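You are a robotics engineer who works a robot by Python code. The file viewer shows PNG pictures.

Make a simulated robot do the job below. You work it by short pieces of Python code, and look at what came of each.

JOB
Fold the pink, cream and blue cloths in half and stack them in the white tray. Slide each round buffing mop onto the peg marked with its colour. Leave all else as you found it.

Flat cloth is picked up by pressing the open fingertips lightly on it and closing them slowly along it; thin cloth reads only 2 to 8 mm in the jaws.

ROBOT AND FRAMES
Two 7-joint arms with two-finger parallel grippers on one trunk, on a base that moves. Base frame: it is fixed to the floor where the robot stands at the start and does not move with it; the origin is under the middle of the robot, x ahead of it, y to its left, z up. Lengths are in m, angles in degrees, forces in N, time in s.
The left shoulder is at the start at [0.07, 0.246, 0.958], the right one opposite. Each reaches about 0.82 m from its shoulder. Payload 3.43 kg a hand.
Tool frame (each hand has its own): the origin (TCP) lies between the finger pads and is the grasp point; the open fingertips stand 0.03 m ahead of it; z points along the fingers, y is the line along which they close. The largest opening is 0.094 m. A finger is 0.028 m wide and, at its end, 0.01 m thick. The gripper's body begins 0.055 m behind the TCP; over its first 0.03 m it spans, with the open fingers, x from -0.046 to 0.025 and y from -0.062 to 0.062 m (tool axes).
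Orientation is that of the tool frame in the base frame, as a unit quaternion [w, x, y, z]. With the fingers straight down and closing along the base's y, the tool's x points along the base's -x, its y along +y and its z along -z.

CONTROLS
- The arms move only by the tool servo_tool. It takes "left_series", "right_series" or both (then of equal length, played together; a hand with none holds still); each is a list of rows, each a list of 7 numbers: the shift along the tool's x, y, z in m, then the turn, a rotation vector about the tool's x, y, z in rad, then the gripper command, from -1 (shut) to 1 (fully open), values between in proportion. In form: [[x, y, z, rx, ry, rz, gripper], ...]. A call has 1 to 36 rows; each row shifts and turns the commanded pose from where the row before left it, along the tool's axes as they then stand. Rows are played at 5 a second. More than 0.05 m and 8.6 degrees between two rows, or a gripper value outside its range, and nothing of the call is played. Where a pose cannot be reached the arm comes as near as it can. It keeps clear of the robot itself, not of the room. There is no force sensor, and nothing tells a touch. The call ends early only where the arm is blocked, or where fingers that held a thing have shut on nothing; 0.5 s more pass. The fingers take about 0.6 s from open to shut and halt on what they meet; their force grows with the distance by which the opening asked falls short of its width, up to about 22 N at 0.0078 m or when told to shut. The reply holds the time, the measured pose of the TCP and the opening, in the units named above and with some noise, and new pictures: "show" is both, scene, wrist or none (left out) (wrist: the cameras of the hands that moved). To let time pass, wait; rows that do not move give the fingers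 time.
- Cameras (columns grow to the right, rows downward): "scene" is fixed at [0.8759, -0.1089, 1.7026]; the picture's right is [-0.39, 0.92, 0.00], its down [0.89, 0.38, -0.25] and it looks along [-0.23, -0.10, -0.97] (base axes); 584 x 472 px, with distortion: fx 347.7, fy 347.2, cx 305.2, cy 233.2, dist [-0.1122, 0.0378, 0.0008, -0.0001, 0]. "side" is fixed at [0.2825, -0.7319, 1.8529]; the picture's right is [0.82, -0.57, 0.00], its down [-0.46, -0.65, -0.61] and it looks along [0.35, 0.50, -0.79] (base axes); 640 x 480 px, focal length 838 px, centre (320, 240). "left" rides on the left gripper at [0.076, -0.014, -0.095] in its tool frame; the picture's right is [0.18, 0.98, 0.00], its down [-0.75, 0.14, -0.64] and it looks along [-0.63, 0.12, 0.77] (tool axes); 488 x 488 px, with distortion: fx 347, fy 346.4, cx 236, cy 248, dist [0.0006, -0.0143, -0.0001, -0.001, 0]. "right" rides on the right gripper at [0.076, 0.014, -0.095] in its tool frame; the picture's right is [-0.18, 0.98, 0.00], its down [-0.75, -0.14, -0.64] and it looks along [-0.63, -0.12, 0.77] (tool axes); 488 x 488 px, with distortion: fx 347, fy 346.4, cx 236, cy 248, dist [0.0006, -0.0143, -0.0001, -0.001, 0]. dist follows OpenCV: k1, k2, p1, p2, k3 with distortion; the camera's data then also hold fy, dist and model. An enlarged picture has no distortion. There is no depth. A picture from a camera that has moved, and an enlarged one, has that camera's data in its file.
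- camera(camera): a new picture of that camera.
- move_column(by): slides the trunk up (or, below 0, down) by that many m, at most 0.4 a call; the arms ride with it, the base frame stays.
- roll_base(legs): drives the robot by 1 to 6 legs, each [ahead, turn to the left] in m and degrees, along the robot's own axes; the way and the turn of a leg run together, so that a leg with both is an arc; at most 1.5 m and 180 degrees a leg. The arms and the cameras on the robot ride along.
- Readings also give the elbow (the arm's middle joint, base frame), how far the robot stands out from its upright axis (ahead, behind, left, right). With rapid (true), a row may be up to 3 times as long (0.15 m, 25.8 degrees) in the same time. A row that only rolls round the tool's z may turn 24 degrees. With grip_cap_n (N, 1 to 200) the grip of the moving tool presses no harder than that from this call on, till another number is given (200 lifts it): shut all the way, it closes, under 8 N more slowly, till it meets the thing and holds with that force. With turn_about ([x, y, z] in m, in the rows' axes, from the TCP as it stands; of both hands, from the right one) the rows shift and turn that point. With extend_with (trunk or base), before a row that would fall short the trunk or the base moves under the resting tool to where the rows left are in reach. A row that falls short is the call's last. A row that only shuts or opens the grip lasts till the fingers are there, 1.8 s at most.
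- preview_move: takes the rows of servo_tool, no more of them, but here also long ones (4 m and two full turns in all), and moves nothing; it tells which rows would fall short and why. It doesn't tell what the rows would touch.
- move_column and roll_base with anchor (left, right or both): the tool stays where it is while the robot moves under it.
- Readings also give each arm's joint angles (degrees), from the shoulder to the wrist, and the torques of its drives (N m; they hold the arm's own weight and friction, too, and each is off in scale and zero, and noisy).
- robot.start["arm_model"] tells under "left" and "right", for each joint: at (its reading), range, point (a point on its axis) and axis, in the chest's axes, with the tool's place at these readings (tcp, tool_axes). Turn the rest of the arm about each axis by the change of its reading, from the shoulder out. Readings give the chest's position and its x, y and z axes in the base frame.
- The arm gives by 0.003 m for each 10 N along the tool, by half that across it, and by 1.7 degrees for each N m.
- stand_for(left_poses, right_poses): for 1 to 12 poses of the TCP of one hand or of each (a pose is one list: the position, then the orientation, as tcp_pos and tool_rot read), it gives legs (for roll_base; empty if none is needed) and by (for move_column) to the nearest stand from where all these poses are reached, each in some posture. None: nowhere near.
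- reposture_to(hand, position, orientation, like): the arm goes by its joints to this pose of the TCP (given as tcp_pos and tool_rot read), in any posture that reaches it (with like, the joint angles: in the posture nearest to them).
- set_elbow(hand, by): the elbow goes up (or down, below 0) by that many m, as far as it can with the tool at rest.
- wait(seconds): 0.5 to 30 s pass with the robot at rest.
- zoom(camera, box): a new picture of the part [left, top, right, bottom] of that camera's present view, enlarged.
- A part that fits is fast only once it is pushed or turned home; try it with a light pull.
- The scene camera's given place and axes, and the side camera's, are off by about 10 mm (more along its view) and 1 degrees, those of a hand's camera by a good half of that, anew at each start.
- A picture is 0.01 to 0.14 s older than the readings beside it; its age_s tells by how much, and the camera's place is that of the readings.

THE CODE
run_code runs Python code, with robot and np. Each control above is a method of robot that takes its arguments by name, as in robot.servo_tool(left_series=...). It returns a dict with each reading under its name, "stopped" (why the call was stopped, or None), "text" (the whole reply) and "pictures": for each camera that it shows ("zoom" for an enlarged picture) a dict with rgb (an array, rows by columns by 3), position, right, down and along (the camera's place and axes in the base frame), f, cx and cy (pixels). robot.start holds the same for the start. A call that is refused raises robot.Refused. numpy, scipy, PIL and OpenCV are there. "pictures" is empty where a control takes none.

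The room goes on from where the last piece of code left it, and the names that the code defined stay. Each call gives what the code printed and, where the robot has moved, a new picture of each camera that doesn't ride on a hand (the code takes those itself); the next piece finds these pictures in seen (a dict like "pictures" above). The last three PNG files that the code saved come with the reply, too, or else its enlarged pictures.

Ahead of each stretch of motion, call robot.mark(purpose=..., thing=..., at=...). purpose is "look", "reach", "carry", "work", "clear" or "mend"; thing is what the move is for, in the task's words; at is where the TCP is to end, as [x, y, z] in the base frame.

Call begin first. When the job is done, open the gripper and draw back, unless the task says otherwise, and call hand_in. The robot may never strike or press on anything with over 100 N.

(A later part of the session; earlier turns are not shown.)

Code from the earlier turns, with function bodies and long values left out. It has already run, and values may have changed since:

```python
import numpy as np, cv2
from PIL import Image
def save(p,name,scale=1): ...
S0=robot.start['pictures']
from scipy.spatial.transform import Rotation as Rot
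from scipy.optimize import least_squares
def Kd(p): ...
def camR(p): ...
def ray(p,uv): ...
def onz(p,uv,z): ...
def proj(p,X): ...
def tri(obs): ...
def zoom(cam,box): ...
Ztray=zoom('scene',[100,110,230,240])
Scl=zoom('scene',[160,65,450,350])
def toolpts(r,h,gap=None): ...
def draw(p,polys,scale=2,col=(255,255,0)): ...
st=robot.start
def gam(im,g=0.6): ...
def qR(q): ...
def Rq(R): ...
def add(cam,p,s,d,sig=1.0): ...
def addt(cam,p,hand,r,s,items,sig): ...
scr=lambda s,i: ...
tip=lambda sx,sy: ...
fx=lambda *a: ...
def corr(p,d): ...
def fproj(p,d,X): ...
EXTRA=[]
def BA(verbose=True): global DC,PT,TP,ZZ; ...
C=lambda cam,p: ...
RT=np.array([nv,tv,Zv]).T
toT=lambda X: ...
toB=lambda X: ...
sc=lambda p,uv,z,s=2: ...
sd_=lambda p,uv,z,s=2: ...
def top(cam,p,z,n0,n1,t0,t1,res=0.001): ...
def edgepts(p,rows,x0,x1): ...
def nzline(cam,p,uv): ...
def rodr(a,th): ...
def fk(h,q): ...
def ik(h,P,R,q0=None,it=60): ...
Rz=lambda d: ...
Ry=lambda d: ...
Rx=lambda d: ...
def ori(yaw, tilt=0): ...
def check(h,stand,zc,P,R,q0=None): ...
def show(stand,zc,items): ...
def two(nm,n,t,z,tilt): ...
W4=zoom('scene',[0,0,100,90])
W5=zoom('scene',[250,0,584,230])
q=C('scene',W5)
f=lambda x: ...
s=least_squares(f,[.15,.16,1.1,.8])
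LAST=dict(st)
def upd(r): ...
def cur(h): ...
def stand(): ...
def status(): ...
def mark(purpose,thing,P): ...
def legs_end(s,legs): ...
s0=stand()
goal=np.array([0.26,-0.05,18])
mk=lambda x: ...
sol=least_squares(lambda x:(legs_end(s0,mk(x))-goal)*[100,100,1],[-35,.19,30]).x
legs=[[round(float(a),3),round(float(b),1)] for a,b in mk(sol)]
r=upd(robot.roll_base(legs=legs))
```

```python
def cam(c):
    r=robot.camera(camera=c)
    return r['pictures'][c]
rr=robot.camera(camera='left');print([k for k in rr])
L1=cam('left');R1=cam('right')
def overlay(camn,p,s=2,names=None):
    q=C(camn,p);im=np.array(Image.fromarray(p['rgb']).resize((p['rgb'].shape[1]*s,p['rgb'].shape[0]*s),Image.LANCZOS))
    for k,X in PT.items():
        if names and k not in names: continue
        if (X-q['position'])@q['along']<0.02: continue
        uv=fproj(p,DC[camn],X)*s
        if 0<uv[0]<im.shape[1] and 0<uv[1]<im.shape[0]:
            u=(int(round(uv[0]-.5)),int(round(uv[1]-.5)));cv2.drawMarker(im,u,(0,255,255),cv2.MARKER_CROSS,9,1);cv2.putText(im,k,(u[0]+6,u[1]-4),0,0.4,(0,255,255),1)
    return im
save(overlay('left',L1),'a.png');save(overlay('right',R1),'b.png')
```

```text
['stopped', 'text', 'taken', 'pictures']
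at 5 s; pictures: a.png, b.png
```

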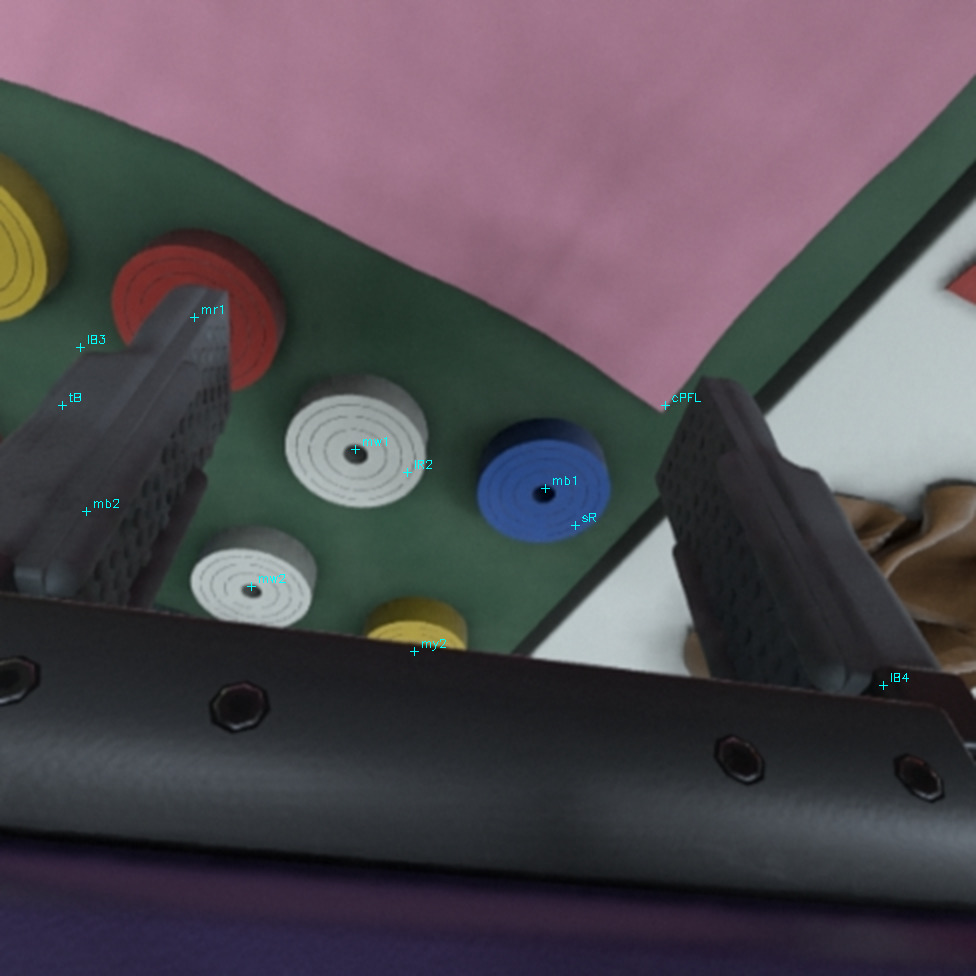

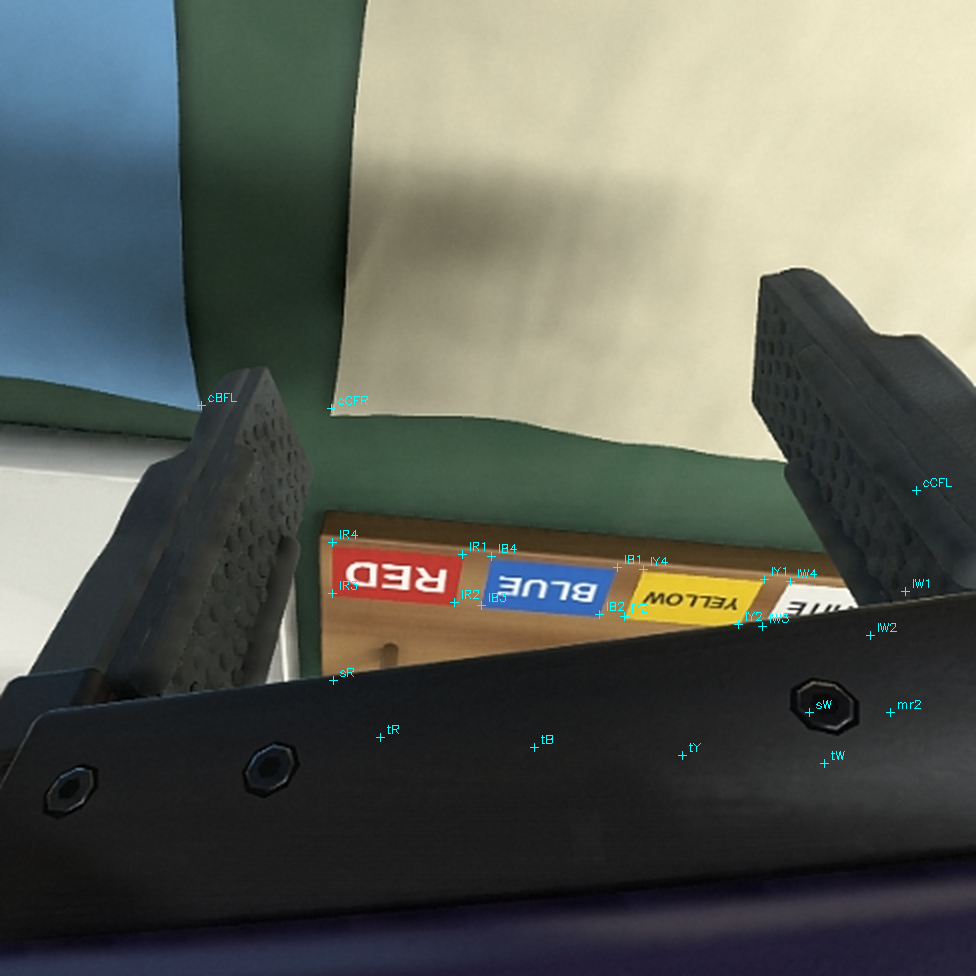

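```python
add('left',L1,2,dict(mw1=(355.5,454),mb1=(544,493.5),mw2=(251,591),cPFL=(664,413)),0.7)
add('right',R1,2,dict(cCFR=(331,415),lR4=(333,547),lR1=(463,559),lR2=(455,606),lR3=(333,597),lB4=(491,561),lB3=(481,608),lB1=(617,570),lB2=(599,616),lY4=(643,572),lY1=(765,581)),1.2)
BA()
def topraw(camn,p,z,n0,n1,t0,t1,res=0.001):
    q=C(camn,p);ns=np.arange(n1,n0,-res);ts=np.arange(t1,t0,-res)
    N,T=np.meshgrid(ns,ts,indexing='ij');X=toB(np.stack([N,T,np.full_like(N,z)],-1).reshape(-1,3))
    uv=proj(q,X).reshape(N.shape+(2,)).astype(np.float32)-0.5
    return cv2.remap(p['rgb'],uv[...,0],uv[...,1],cv2.INTER_CUBIC),ns,ts
im,ns,ts=topraw('scene',Scl,ZZ['c'],0.495,0.778,-0.465,0.432,0.0005)
m=cv2.GaussianBlur(im,(0,0),1).max(2)>95
nl,lab,stt,cen=cv2.connectedComponentsWithStats(m.astype(np.uint8))
PIN={}
for i,nm in zip(sorted([i for i in range(1,nl) if stt[i,4]>100000],key=lambda i:cen[i,0]),['pink','cream','blue']):
    M=lab==i;row=int(cen[i,1]);c=np.where(M[row])[0];tl,tr=ts[c[0]],ts[c[-1]]
    print(nm,'centroid',ns[row],ts[int(cen[i,0])],'side edges',tl,tr)
    o=[]
    for t in np.linspace(tl-.022,tr+.022,7):
        rws=np.where(M[:,np.argmin(abs(ts-t))])[0];o.append((t,ns[rws[0]],ns[rws[-1]],(ns[rws[0]]+ns[rws[-1]])/2))
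    o=np.array(o);print(o.T);PIN[nm]=(o[0,[3,0]],o[-1,[3,0]])
print(PIN)
from scipy.interpolate import CubicSpline, PchipInterpolator
gcmd=lambda gap:float(np.clip(gap/0.094*2-1,-1,1))
def rows_from(P0,R0,seq):
    rows=[];P,R=np.array(P0,float),R0
    for Pn,Rn,g in seq:
        rows.append([float(a) for a in np.r_[R.T@(np.array(Pn)-P),Rot.from_matrix(R.T@Rn).as_rotvec(),g]]);P,R=np.array(Pn,float),Rn
    return rows
def ease(n,a=0.3,b=0.3):
    u=(np.arange(n)+.5)/n;v=np.minimum(1,np.minimum(u/a if a else 1,(1-u)/b if b else 1))*np.ones(n);return np.cumsum(v)/v.sum()
def path(pts,R0,R1,g0,g1,n,rot=(0,1),gr=(0,1),a=0.3,b=0.3):
    # Bezier through control points pts, eased along arc length
    pts=np.array(pts,float);u=np.linspace(0,1,400);B=pts[None].repeat(400,0)
    while B.shape[1]>1: B=B[:,:-1]*(1-u)[:,None,None]+B[:,1:]*u[:,None,None]
    B=B[:,0];L=np.r_[0,np.cumsum(np.linalg.norm(np.diff(B,axis=0),axis=1)+1e-9)];L/=L[-1]
    rv=Rot.from_matrix(R0.T@R1).as_rotvec();seq=[]
    for s in ease(n,a,b):
        P=np.array([np.interp(s,L,B[:,i]) for i in range(3)])
        w=np.clip((s-rot[0])/(rot[1]-rot[0]),0,1);wg=np.clip((s-gr[0])/(gr[1]-gr[0]),0,1)
        seq.append((P,R0@Rot.from_rotvec(rv*w).as_matrix(),g0+(g1-g0)*wg))
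    return seq
def mx(rows): r=np.array(rows);return np.linalg.norm(r[:,:3],axis=1).max().round(4),np.degrees(np.linalg.norm(r[:,3:6],axis=1).max()).round(1),len(r)
CMD={}
def series(seqs,usecmd=False):
    kw={}
    for h,s in seqs.items():
        P0,R0=CMD[h] if usecmd else cur(h);kw[h+'_series']=rows_from(P0,R0,s)
    return kw
def prev(seqs,usecmd=False):
    kw=series(seqs,usecmd);print({k:mx(v) for k,v in kw.items()});print(robot.preview_move(**kw)['text'])
def go(seqs,usecmd=False,**k):
    kw=series(seqs,usecmd);r=upd(robot.servo_tool(**kw,**k))
    for h,s in seqs.items():
        CMD[h]=(np.array(s[-1][0],float),s[-1][1]);P,R=cur(h)
        print(h,'at',P,'err mm',((P-s[-1][0])*1000).round(1),'deg',np.degrees(Rot.from_matrix(R@s[-1][1].T).as_rotvec()).round(2),'gap',LAST[h+'_finger_gap'],'tq',LAST[h+'_joint torques'])
    return r
def pinchposes(nm):
    a,b=PIN[nm];yaw=np.degrees(np.arctan2(-(a[0]-b[0]),a[1]-b[1]));return a,b,yaw
a,b,yw=pinchposes('pink');zp=0.85;G0=gcmd(0.055)
PL,RL=cur('left');PR,RR=cur('right')
sq={'left':path([PL,(a[0],a[1],0.92),(a[0],a[1],zp)],RL,ori(-90+yw),1,G0,19),
    'right':path([PR,(b[0],b[1],0.93),(b[0],b[1],zp)],RR,ori(90+yw),1,G0,19)}
prev(sq)
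```

```text
scene [ -5.4206 -10.1978   0.2388] [-0.7828 -0.2192  0.0488]
side [ 0.5044 -4.2881 -5.2065] [ 0.3076 -0.2061 -0.034 ]
left [ 2.7798  0.1379 -0.368 ] [ 0.0435  0.1241 -0.406 ]
right [-10.0459   1.1623   4.0089] [-0.2066  0.1922  0.6099]
tool [ 0.0261 -0.065   0.0208  0.0377  0.0132  0.0293] z {'c': np.float64(0.7856839719383083), 'm': np.float64(0.7986562720823024), 'l': np.float64(0.8004637332364294), 't': np.float64(0.8498002847020357)} sd z [0.0014 0.0015 0.0014 0.0015] sd pt [0.0017 0.0017 0.0021] cost 31.557150701162435
  tout right [376.25  203.125] [-1.7195 -4.5291]
  tout scene [343. 362.] [-6.9023 -2.9739]
pink centroid 0.6375000000000155 0.28999999999999987 side edges 0.418 0.16499999999999976
[[0.396  0.3612 0.3263 0.2915 0.2567 0.2218 0.187 ]
 [0.763  0.7595 0.7595 0.7615 0.7605 0.7605 0.7655]
 [0.514  0.5145 0.511  0.5085 0.511  0.5155 0.5175]
 [0.6385 0.637  0.6353 0.635  0.6358 0.638  0.6415]]
cream centroid 0.6385000000000154 -0.015000000000000402 side edges 0.11399999999999971 -0.1400000000000005
[[ 0.092   0.057   0.022  -0.013  -0.048  -0.083  -0.118 ]
 [ 0.772   0.766   0.7625  0.7625  0.76    0.758   0.7585]
 [ 0.522   0.5195  0.5125  0.5085  0.5095  0.5125  0.511 ]
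 [ 0.647   0.6428  0.6375  0.6355  0.6348  0.6353  0.6348]]
blue centroid 0.6395000000000153 -0.31900000000000067 side edges -0.19100000000000056 -0.44550000000000084
[[-0.213  -0.2481 -0.2832 -0.3183 -0.3533 -0.3884 -0.4235]
 [ 0.767   0.763   0.762   0.763   0.762   0.7615  0.765 ]
 [ 0.518   0.5175  0.513   0.51    0.5125  0.516   0.5175]
 [ 0.6425  0.6403  0.6375  0.6365  0.6373  0.6388  0.6413]]
{'pink': (array([0.6385, 0.396 ]), array([0.6415, 0.187 ])), 'cream': (array([0.647, 0.092]), array([ 0.6348, -0.118 ])), 'blue': (array([ 0.6425, -0.213 ]), array([ 0.6413, -0.4235]))}
{'left_series': (np.float64(0.0125), np.float64(8.1), 19), 'right_series': (np.float64(0.0237), np.float64(5.4), 19)}
every row is in reach
at 5 s; pictures: scene, side
```

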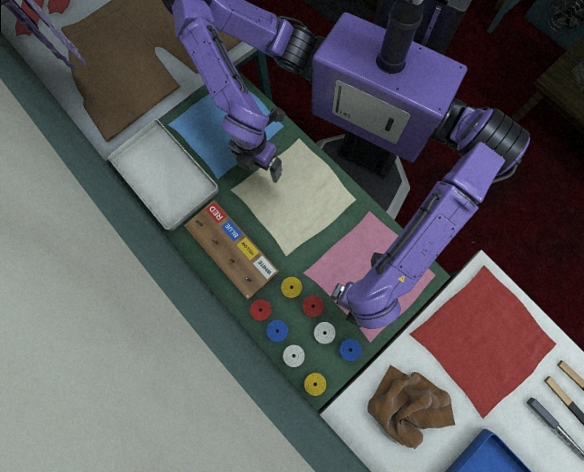

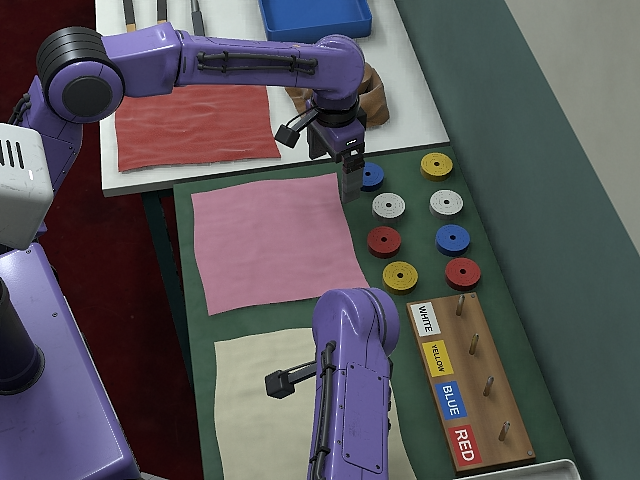

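```python
mark('reach','pink cloth',(a[0],a[1],0.814))
r=go(sq);status()
L2=cam('left');R2=cam('right')
save(overlay('left',L2),'a.png');save(overlay('right',R2),'b.png')
```

```text
left at [0.639  0.3964 0.85  ] err mm [0.5 0.4 0. ] deg [-0.06 -0.1   0.05] gap 0.0559 tq [11.94, -3.06, 9.0, -4.71, 0.03, -0.24, -0.19]
right at [0.6418 0.1878 0.8499] err mm [ 0.3  0.8 -0.1] deg [-0.22 -0.13 -0.2 ] gap 0.0542 tq [10.98, 3.87, 7.6, -4.18, -0.05, 0.05, -0.05]
t 9.4 stand [ 0.2595 -0.0504 18.1538  0.9585]
left [0.639  0.3964 0.85  ] z-axis [ 0.002 -0.001 -1.   ] yaw -89.1 gap 0.0559 [152.2, 38.7, 19.9, 101.7, -24.8, -79.4, -59.9] [11.94, -3.06, 9.0, -4.71, 0.03, -0.24, -0.19]
right [0.6418 0.1878 0.8499] z-axis [ 0.002 -0.004 -1.   ] yaw 90.6 gap 0.0542 [117.0, -2.0, 74.6, 80.1, -31.0, -96.4, 32.5] [10.98, 3.87, 7.6, -4.18, -0.05, 0.05, -0.05]
at 9 s; pictures: scene, side, a.png, b.png
```

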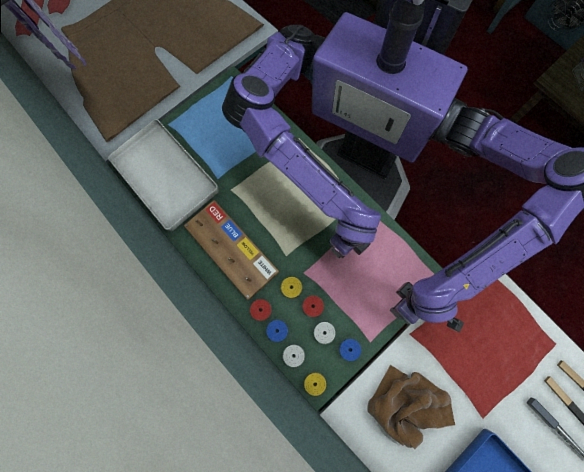

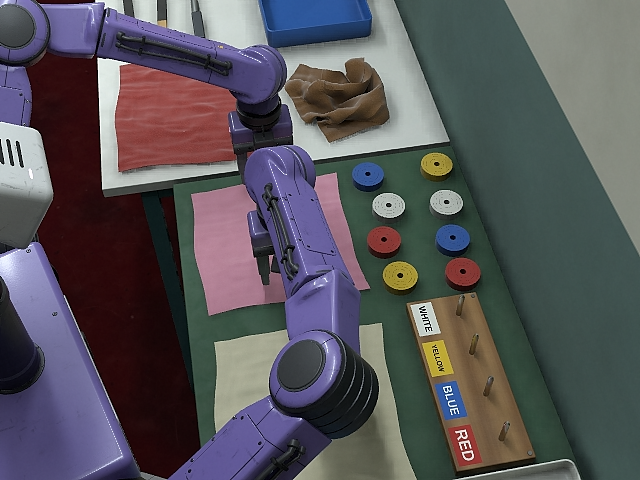

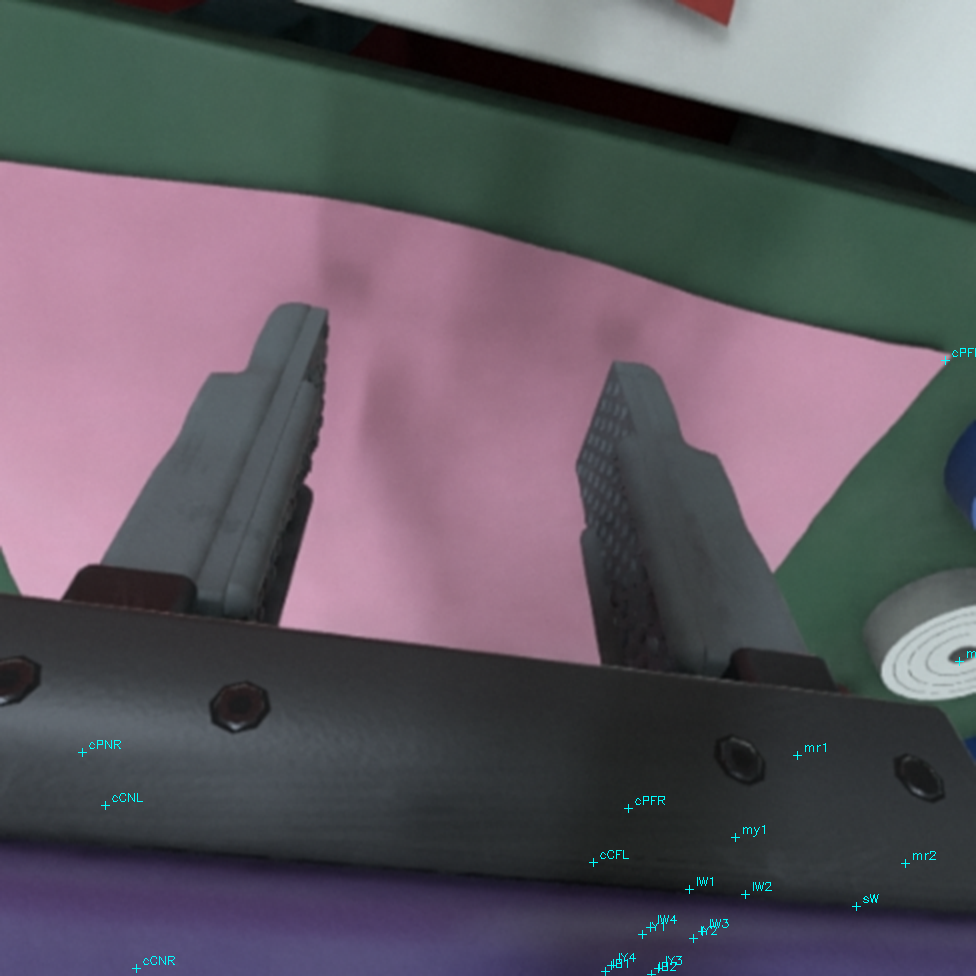

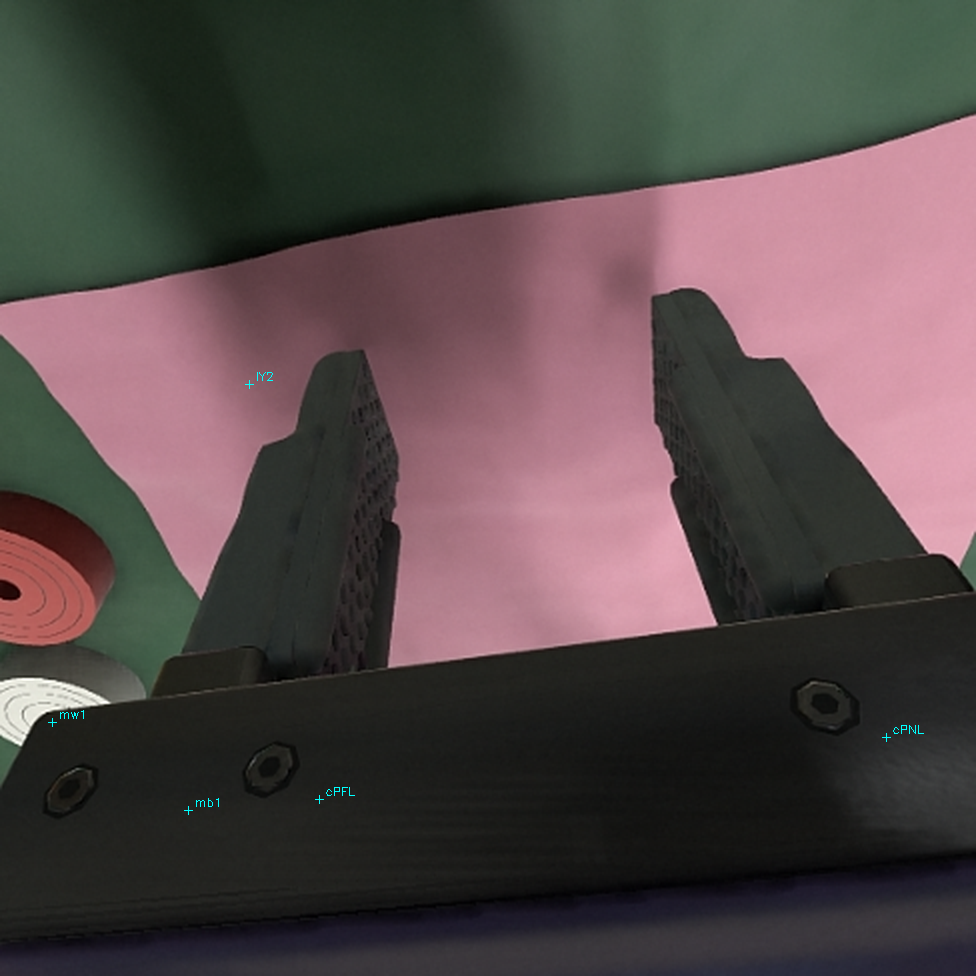

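```python
add('left',L2,2,dict(cPFL=(952,354),mw1=(964,655)),0.8)
add('right',R2,2,dict(mr1=(4,590)),1.0)
BA()
print(toT(PT['cPFL']),toT(PT['cPFR']),toT(PT['tW']))
```

```text
scene [-5.9591 -9.7519 -1.9529] [-0.8044 -0.2341  0.0702]
side [ 1.6942 -3.9794 -8.1455] [ 0.3134 -0.212  -0.0016]
left [ 3.0938  0.2921 -0.2652] [-0.0429  0.045  -0.3426]
right [-9.8672  1.3887  3.9281] [-0.1722 -0.0075  0.662 ]
tool [ 0.0269 -0.0657  0.0204  0.0369  0.0131  0.0291] z {'c': np.float64(0.78480600576442), 'm': np.float64(0.7973713956255002), 'l': np.float64(0.7993710297740606), 't': np.float64(0.8488550918244163)} sd z [0.0013 0.0012 0.0012 0.0013] sd pt [0.0016 0.0017 0.002 ] cost 35.16182872360427
  tout right [376.25  203.125] [-0.7244 -4.8651]
  tout scene [138. 287.] [ 6.37   -0.6307]
  tout scene [343. 362.] [-6.325  -3.6841]
[0.7661 0.4132 0.7856] [0.7711 0.1638 0.7849] [0.8879 0.0854 0.8489]
at 9 s; pictures: none, as the robot has not moved
```

```python
a=a+[0.001,0.001];b=b+[0.001,0.0]
zc=0.8122
tq0={h:np.array(LAST[h+'_joint torques']) for h in('left','right')}
def fest(h,t0):
    p,R,pts,ax=fk(h,LAST[h+'_joint angles']);J=np.cross(ax,p-pts)
    return np.linalg.lstsq(J[:5],-(np.array(LAST[h+'_joint torques'])-t0)[:5],rcond=None)[0]
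sq={'left':path([CMD['left'][0],(a[0],a[1],zc)],ori(-90+yw),ori(-90+yw),G0,G0,6,a=.2,b=.7),
    'right':path([CMD['right'][0],(b[0],b[1],zc)],ori(90+yw),ori(90+yw),G0,G0,6,a=.2,b=.7)}
r=go(sq,True)
for h in tq0: print(h,fest(h,tq0[h]))
L3=cam('left');R3=cam('right');save(np.hstack([L3['rgb'],R3['rgb']]),'a.png',1.4)
```

```text
left at [0.6395 0.3973 0.8122] err mm [0.  0.3 0. ] deg [-0.06 -0.1   0.11] gap 0.0531 tq [12.48, -3.74, 8.09, -4.88, 0.09, -0.26, -0.08]
right at [0.6429 0.1879 0.8116] err mm [ 0.4  0.9 -0.6] deg [-0.22 -0.13 -0.2 ] gap 0.0542 tq [11.67, 2.93, 7.67, -3.83, 0.0, -0.04, -0.02]
left [ 2.4013 -2.2157 -1.9763]
right [ 1.0679 -0.6697 -0.631 ]
at 11 s; pictures: scene, side, a.png
```

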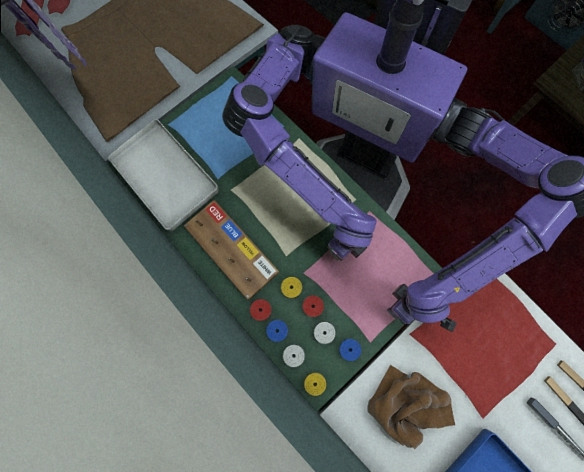

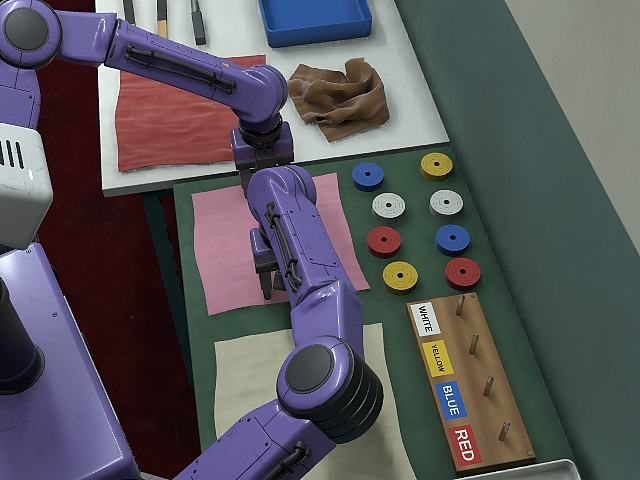

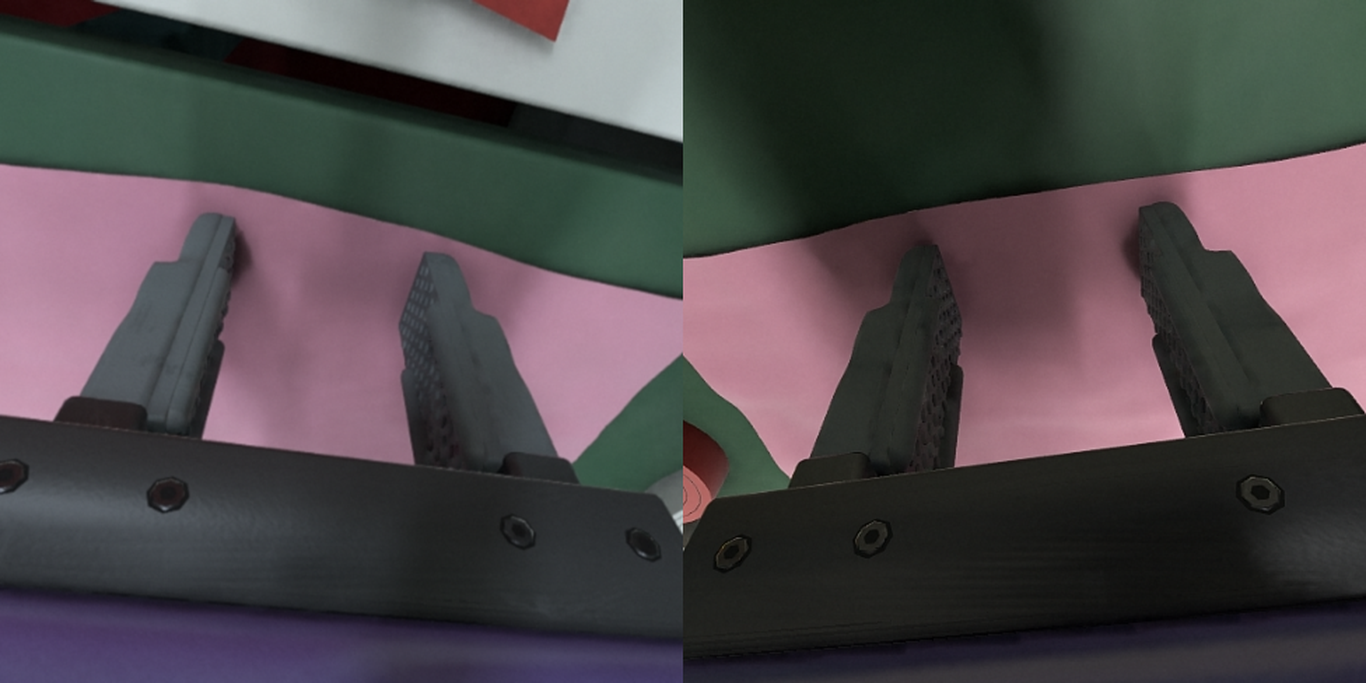

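```python
tq0={h:np.array(LAST[h+'_joint torques']) for h in('left','right')}
zc=0.8097
sq={'left':[((a[0],a[1],zc),ori(-90+yw),G0)],'right':[((b[0],b[1],zc),ori(90+yw),G0)]}
r=go(sq,True)
for h in tq0: print(h,fest(h,tq0[h]))
L4=cam('left');R4=cam('right');save(np.hstack([L4['rgb'],R4['rgb']]),'a.png',1.4)
```

```text
left at [0.6398 0.3971 0.812 ] err mm [0.3 0.1 2.3] deg [-0.06 -0.1   0.11] gap 0.0553 tq [10.06, -3.51, 6.5, -3.87, 0.21, -0.25, -0.05]
right at [0.6429 0.1879 0.8111] err mm [0.4 0.9 1.4] deg [-0.06 -0.1  -0.2 ] gap 0.054 tq [10.27, 2.21, 6.48, -3.31, 0.19, -0.09, -0.1]
left [-0.004  -0.4071  5.6105]
right [ 0.0188 -0.394   3.9393]
at 12 s; pictures: scene, side, a.png
```

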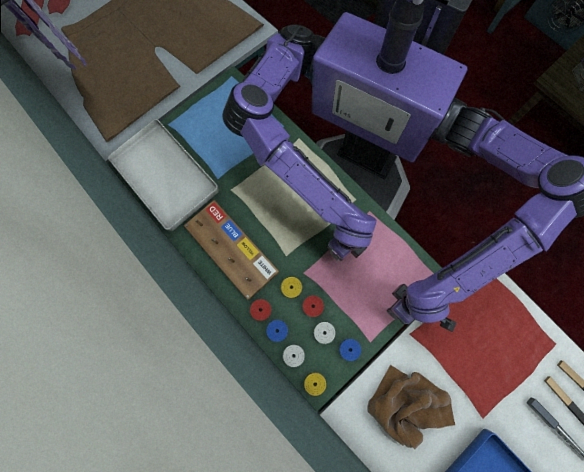

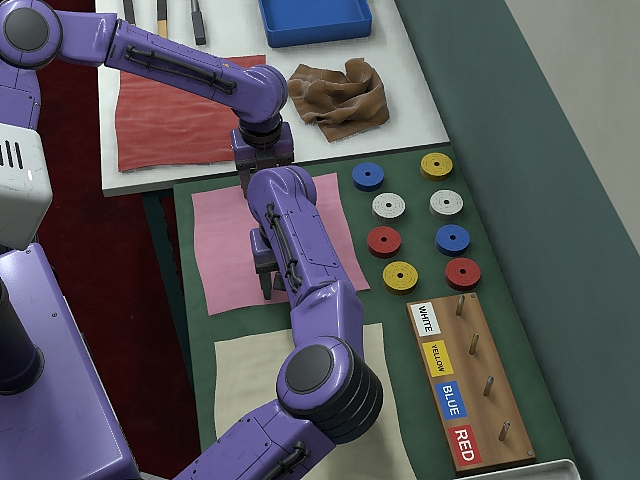

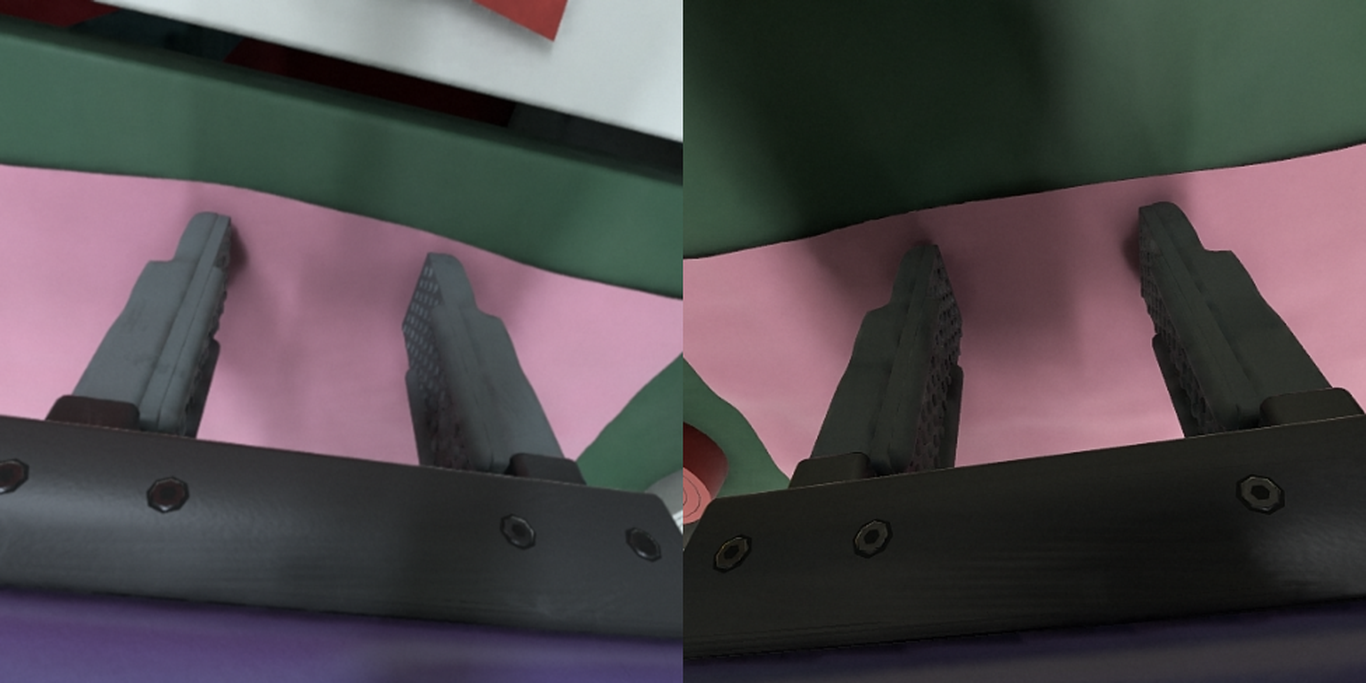

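```python
mark('work','pink cloth',(a[0],a[1],0.812))
gs=[gcmd(x) for x in (0.05,0.045,0.04,0.035,0.03,0.025,0.02,0.014,0.007,0,0)]
sq={h:[(CMD[h][0],CMD[h][1],g) for g in gs] for h in('left','right')}
r=go(sq,True)
L5=cam('left');R5=cam('right');save(np.hstack([L5['rgb'],R5['rgb']]),'a.png',1.4)
save(zoom('side',[170,150,400,330]),'b.png',1.6)
```

```text
left at [0.6394 0.396  0.8119] err mm [-0.1 -1.   2.2] deg [ 0.19 -0.12  0.11] gap 0.006 tq [10.34, -3.17, 6.34, -3.93, 0.02, -0.15, -0.13]
right at [0.643  0.1871 0.8112] err mm [0.5 0.1 1.5] deg [ 0.13 -0.22 -0.3 ] gap 0.002 tq [9.93, 2.37, 6.51, -2.51, 0.32, 0.02, -0.05]
at 20 s; pictures: scene, side, a.png, b.png
```

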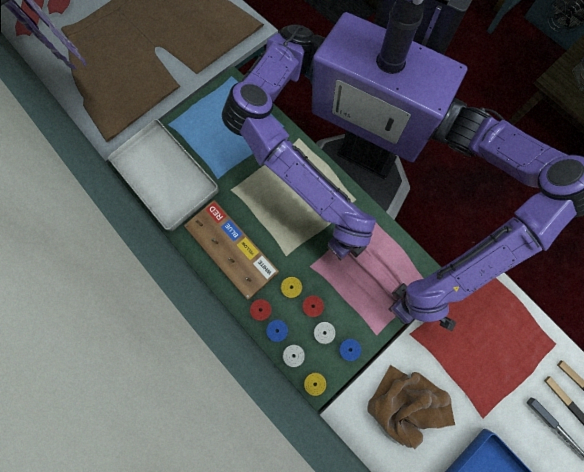

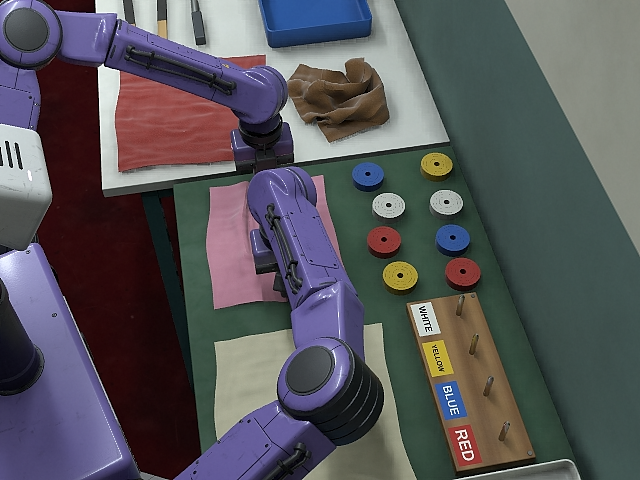

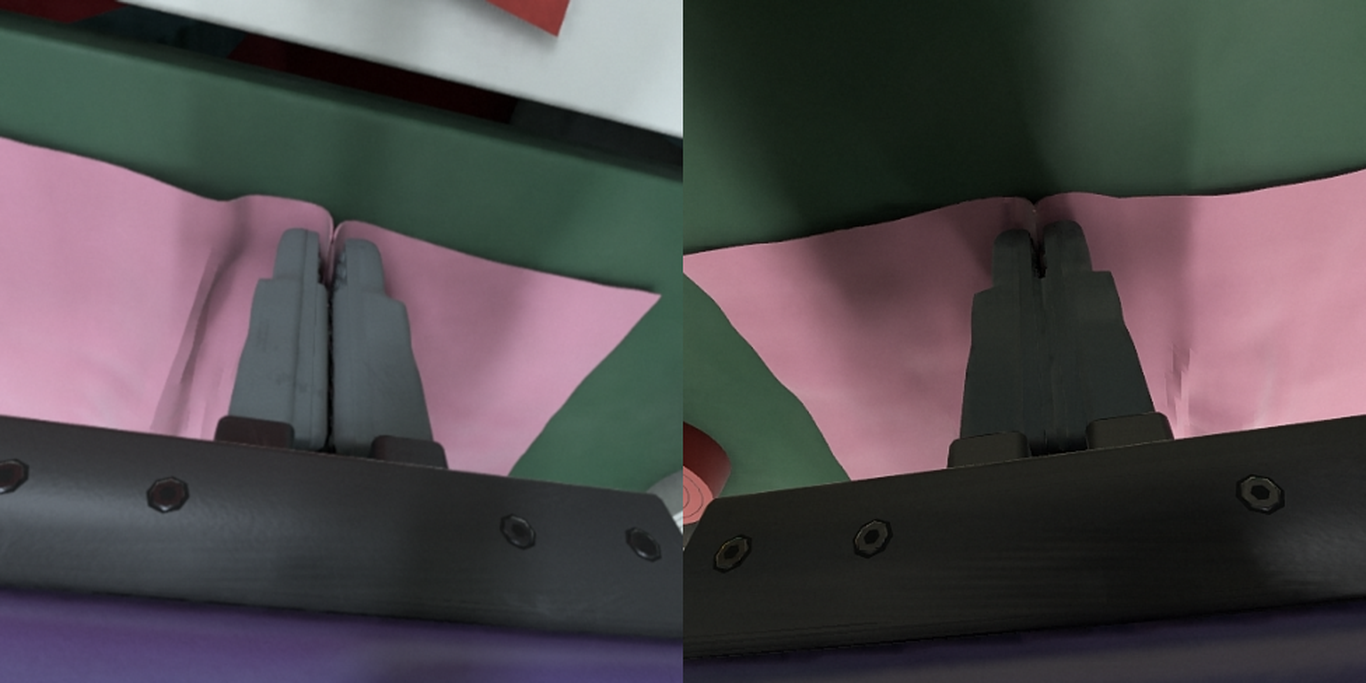

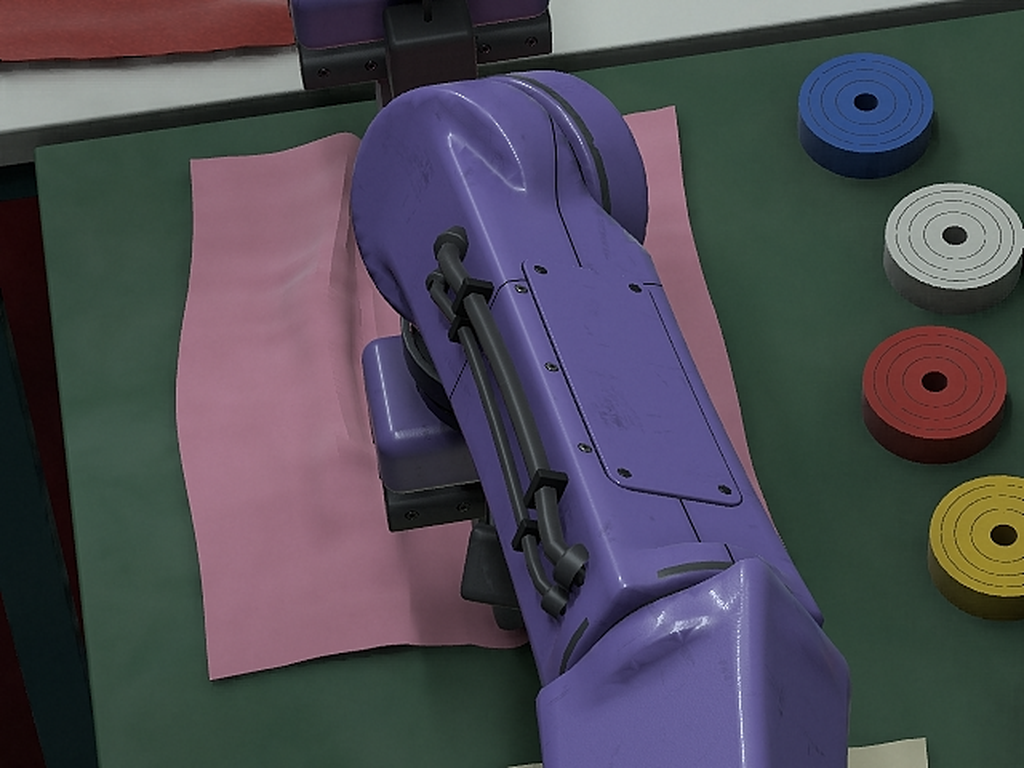

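```python
mark('work','pink cloth',(a[0],a[1],0.965))
sq={h:path([CMD[h][0],(CMD[h][0][0],CMD[h][0][1],0.965)],CMD[h][1],CMD[h][1],-1,-1,12) for h in('left','right')}
r=go(sq,True)
L6=cam('left');R6=cam('right');save(np.hstack([L6['rgb'],R6['rgb']]),'a.png',1.4)
save(zoom('side',[150,100,400,330]),'b.png',1.6);save(zoom('scene',[310,200,450,340]),'c.png',1.6)
```

```text
left at [0.6402 0.397  0.9646] err mm [ 0.7  0.  -0.4] deg [-0.29  0.18  0.11] gap 0.0025 tq [12.29, -3.94, 7.34, -5.83, 0.06, -0.3, -0.1]
right at [0.643  0.1874 0.9647] err mm [ 0.5  0.4 -0.3] deg [ 0.16  0.04 -0.3 ] gap 0.002 tq [11.26, 4.39, 6.47, -5.48, 0.11, -0.17, -0.06]
at 24 s; pictures: scene, side, a.png, b.png, c.png
```

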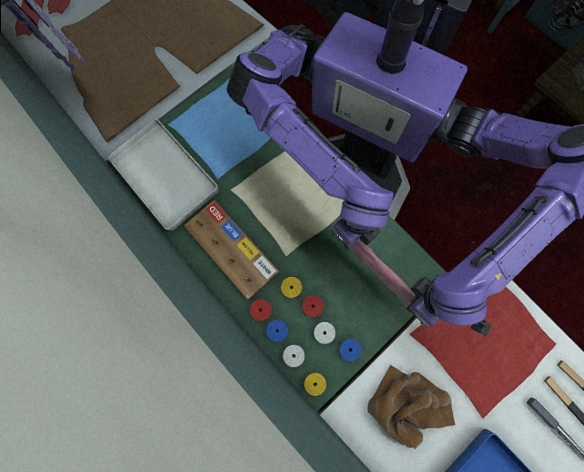

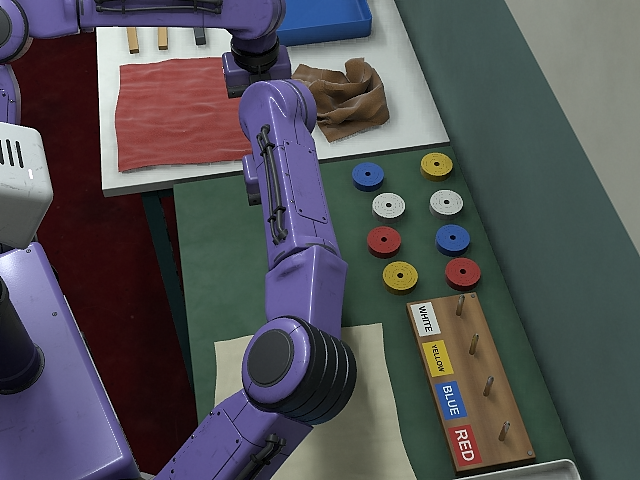

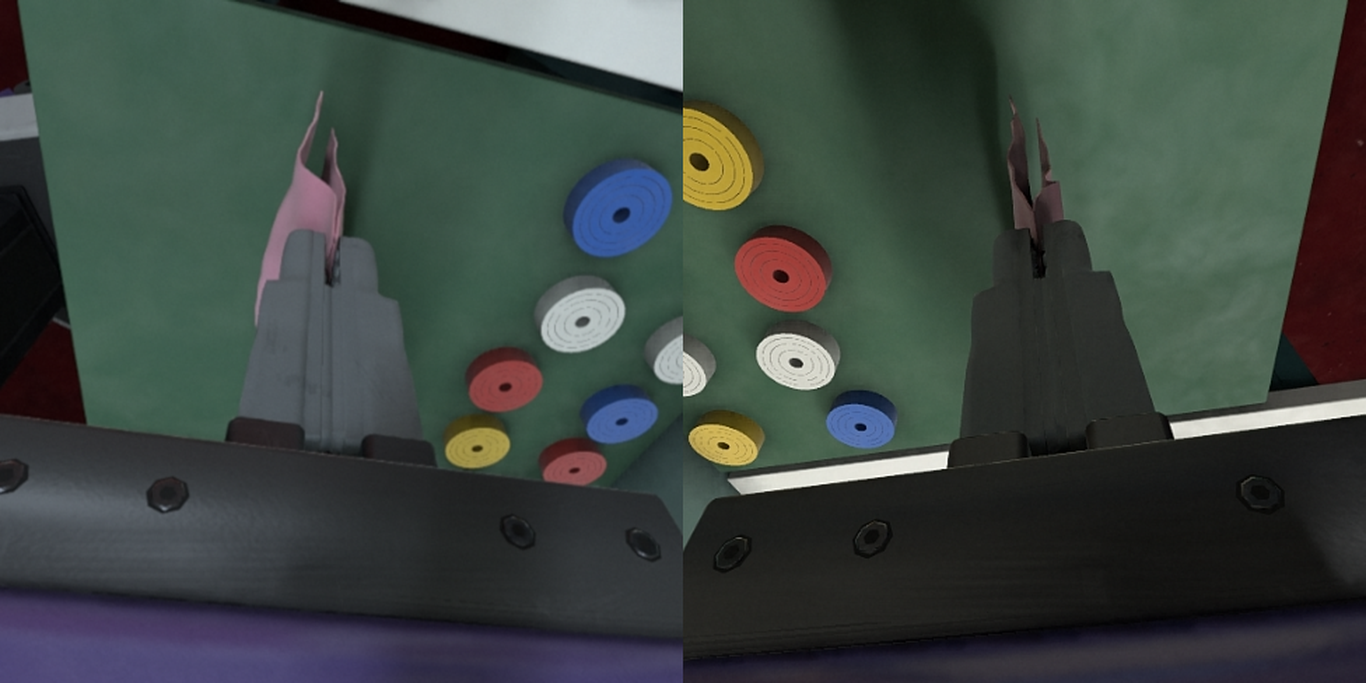

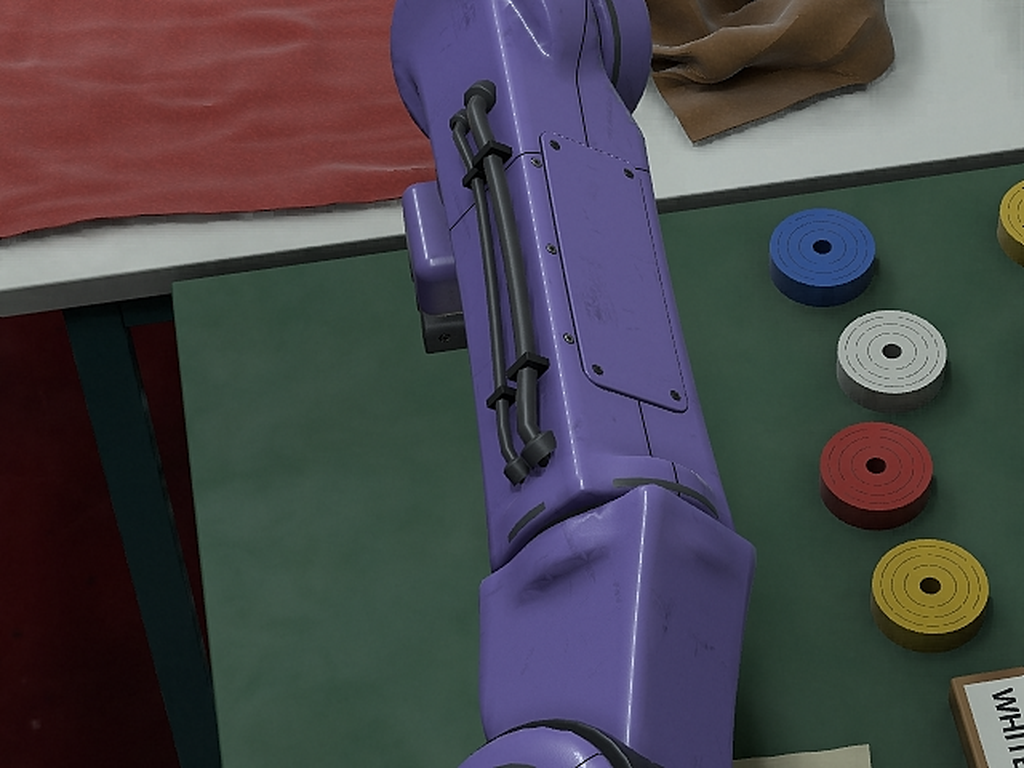

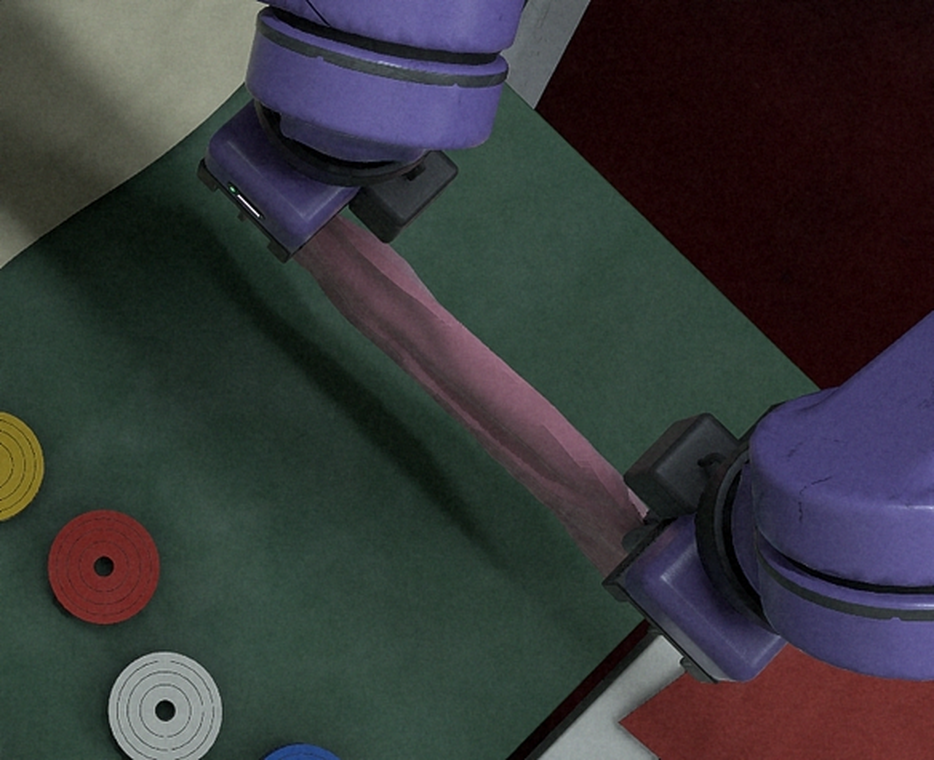

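```python
def hole(p,uv,rad):
    g=p['rgb'].astype(float).max(2);u=np.array(uv,float)
    for _ in range(4):
        yy,xx=np.mgrid[:g.shape[0],:g.shape[1]];d=np.hypot(xx+.5-u[0],yy+.5-u[1]);m=d<rad*1.7
        lo=np.percentile(g[m],4);hi=np.percentile(g[m],70);w=np.clip((hi*.75+lo*.25-g)/(.5*(hi-lo)),0,1)*m
        u=np.array([((xx+.5)*w).sum(),((yy+.5)*w).sum()])/w.sum()
    return u
def addholes(camn,p,names,sig=0.5):
    for n in names:
        uv=fproj(p,DC[camn],PT[n]);rad=0.005*p['f']/((PT[n]-p['position'])@p['along']);u=hole(p,uv,rad);print(camn,n,u,u-uv);add(camn,p,1,{n:u},sig)
addholes('left',L6,['mb1','mw1','mr1','my1','mb2','mr2']);addholes('right',R6,['my1','mr1','mw1','mb1','my2'])
EXTRA.append(lambda D,z,X:(z['c']-0.7825)/0.001)
BA()
def ont(camn,p,uv,t):
    o,v=ray(C(camn,p),uv);o=toT(o);v=toT(v);return o+v*(t-o[1])/v[1]
print(ont('left',L6,(322/1.4,90/1.4),0.412),ont('left',L6,(332/1.4,127/1.4),0.412),ont('right',R6,(327/1.4,94/1.4),0.163),ont('right',R6,(354/1.4,118/1.4),0.163))
for z in (0.806,0.81):
    print('tray',z,sc(Ztray,(545,92),z),sc(Ztray,(972,560),z),sc(Ztray,(180,370),z),sc(Ztray,(605,863),z),sc(Ztray,(500,93),z),sc(Ztray,(185,335),z),sc(Ztray,(660,848),z),sc(Ztray,(960,606),z))
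```

```text
left mb1 [444.0811 153.6906] [ 0.0639 -0.0853]
left mw1 [416.2642 229.9873] [-0.0962 -0.0394]
left mr1 [361.0926 276.7601] [0.2302 0.1996]
left my1 [341.0274 320.6368] [0.2864 0.0913]
left mb2 [444.334  301.3857] [ 0.0363 -0.1316]
left mr2 [410.465  336.2023] [-0.0797  0.0533]
right my1 [ 11.6686 115.7865] [1.4695 2.0286]
right mr1 [ 70.0146 197.5558] [0.2475 1.1612]
right mw1 [ 80.9003 259.3933] [0.2857 1.2396]
right mb1 [127.0311 305.3101] [-0.246   1.5015]
right my2 [ 28.9711 318.542 ] [-0.0763  1.2843]
scene [-6.3089 -8.5091 -0.7973] [-0.7428 -0.195   0.1339]
side [-0.1371 -2.4116 -7.4732] [ 0.3512 -0.1382  0.0377]
left [3.1969 0.3984 0.1145] [ 0.0927 -0.0047 -0.3084]
right [-9.8253  1.6661  4.1845] [ 0.1622 -0.0182  0.7269]
tool [ 0.027  -0.0655  0.0203  0.0367  0.0132  0.0295] z {'c': np.float64(0.7832361679426668), 'm': np.float64(0.7963197525905523), 'l': np.float64(0.7979231156613352), 't': np.float64(0.8473796546026027)} sd z [0.0008 0.0009 0.0009 0.0011] sd pt [0.0015 0.0016 0.0017] cost 38.943183554786586
  tout side [368. 390.] [-3.6077 -7.8618]
  tout scene [343. 362.] [-7.0645 -5.0593]
  tout scene [ 83. 318.] [ 0.2565 -7.3377]
[0.6354 0.412  0.7722] [0.6412 0.412  0.8353] [0.6502 0.163  0.8304] [0.6406 0.163  0.8736]
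tray 0.806 [ 0.7836 -0.4626  0.806 ] [ 0.7843 -0.1795  0.806 ] [ 0.9687 -0.4618  0.806 ] [ 0.9672 -0.179   0.806 ] [ 0.7977 -0.475   0.806 ] [ 0.9583 -0.4733  0.806 ] [ 0.9479 -0.1694  0.806 ] [ 0.8001 -0.1676  0.806 ]
tray 0.81 [ 0.7839 -0.4594  0.81  ] [ 0.7846 -0.1775  0.81  ] [ 0.9681 -0.4586  0.81  ] [ 0.9666 -0.1771  0.81  ] [ 0.7979 -0.4718  0.81  ] [ 0.9577 -0.47    0.81  ] [ 0.9474 -0.1675  0.81  ] [ 0.8003 -0.1658  0.81  ]
at 24 s; pictures: none, as the robot has not moved
```

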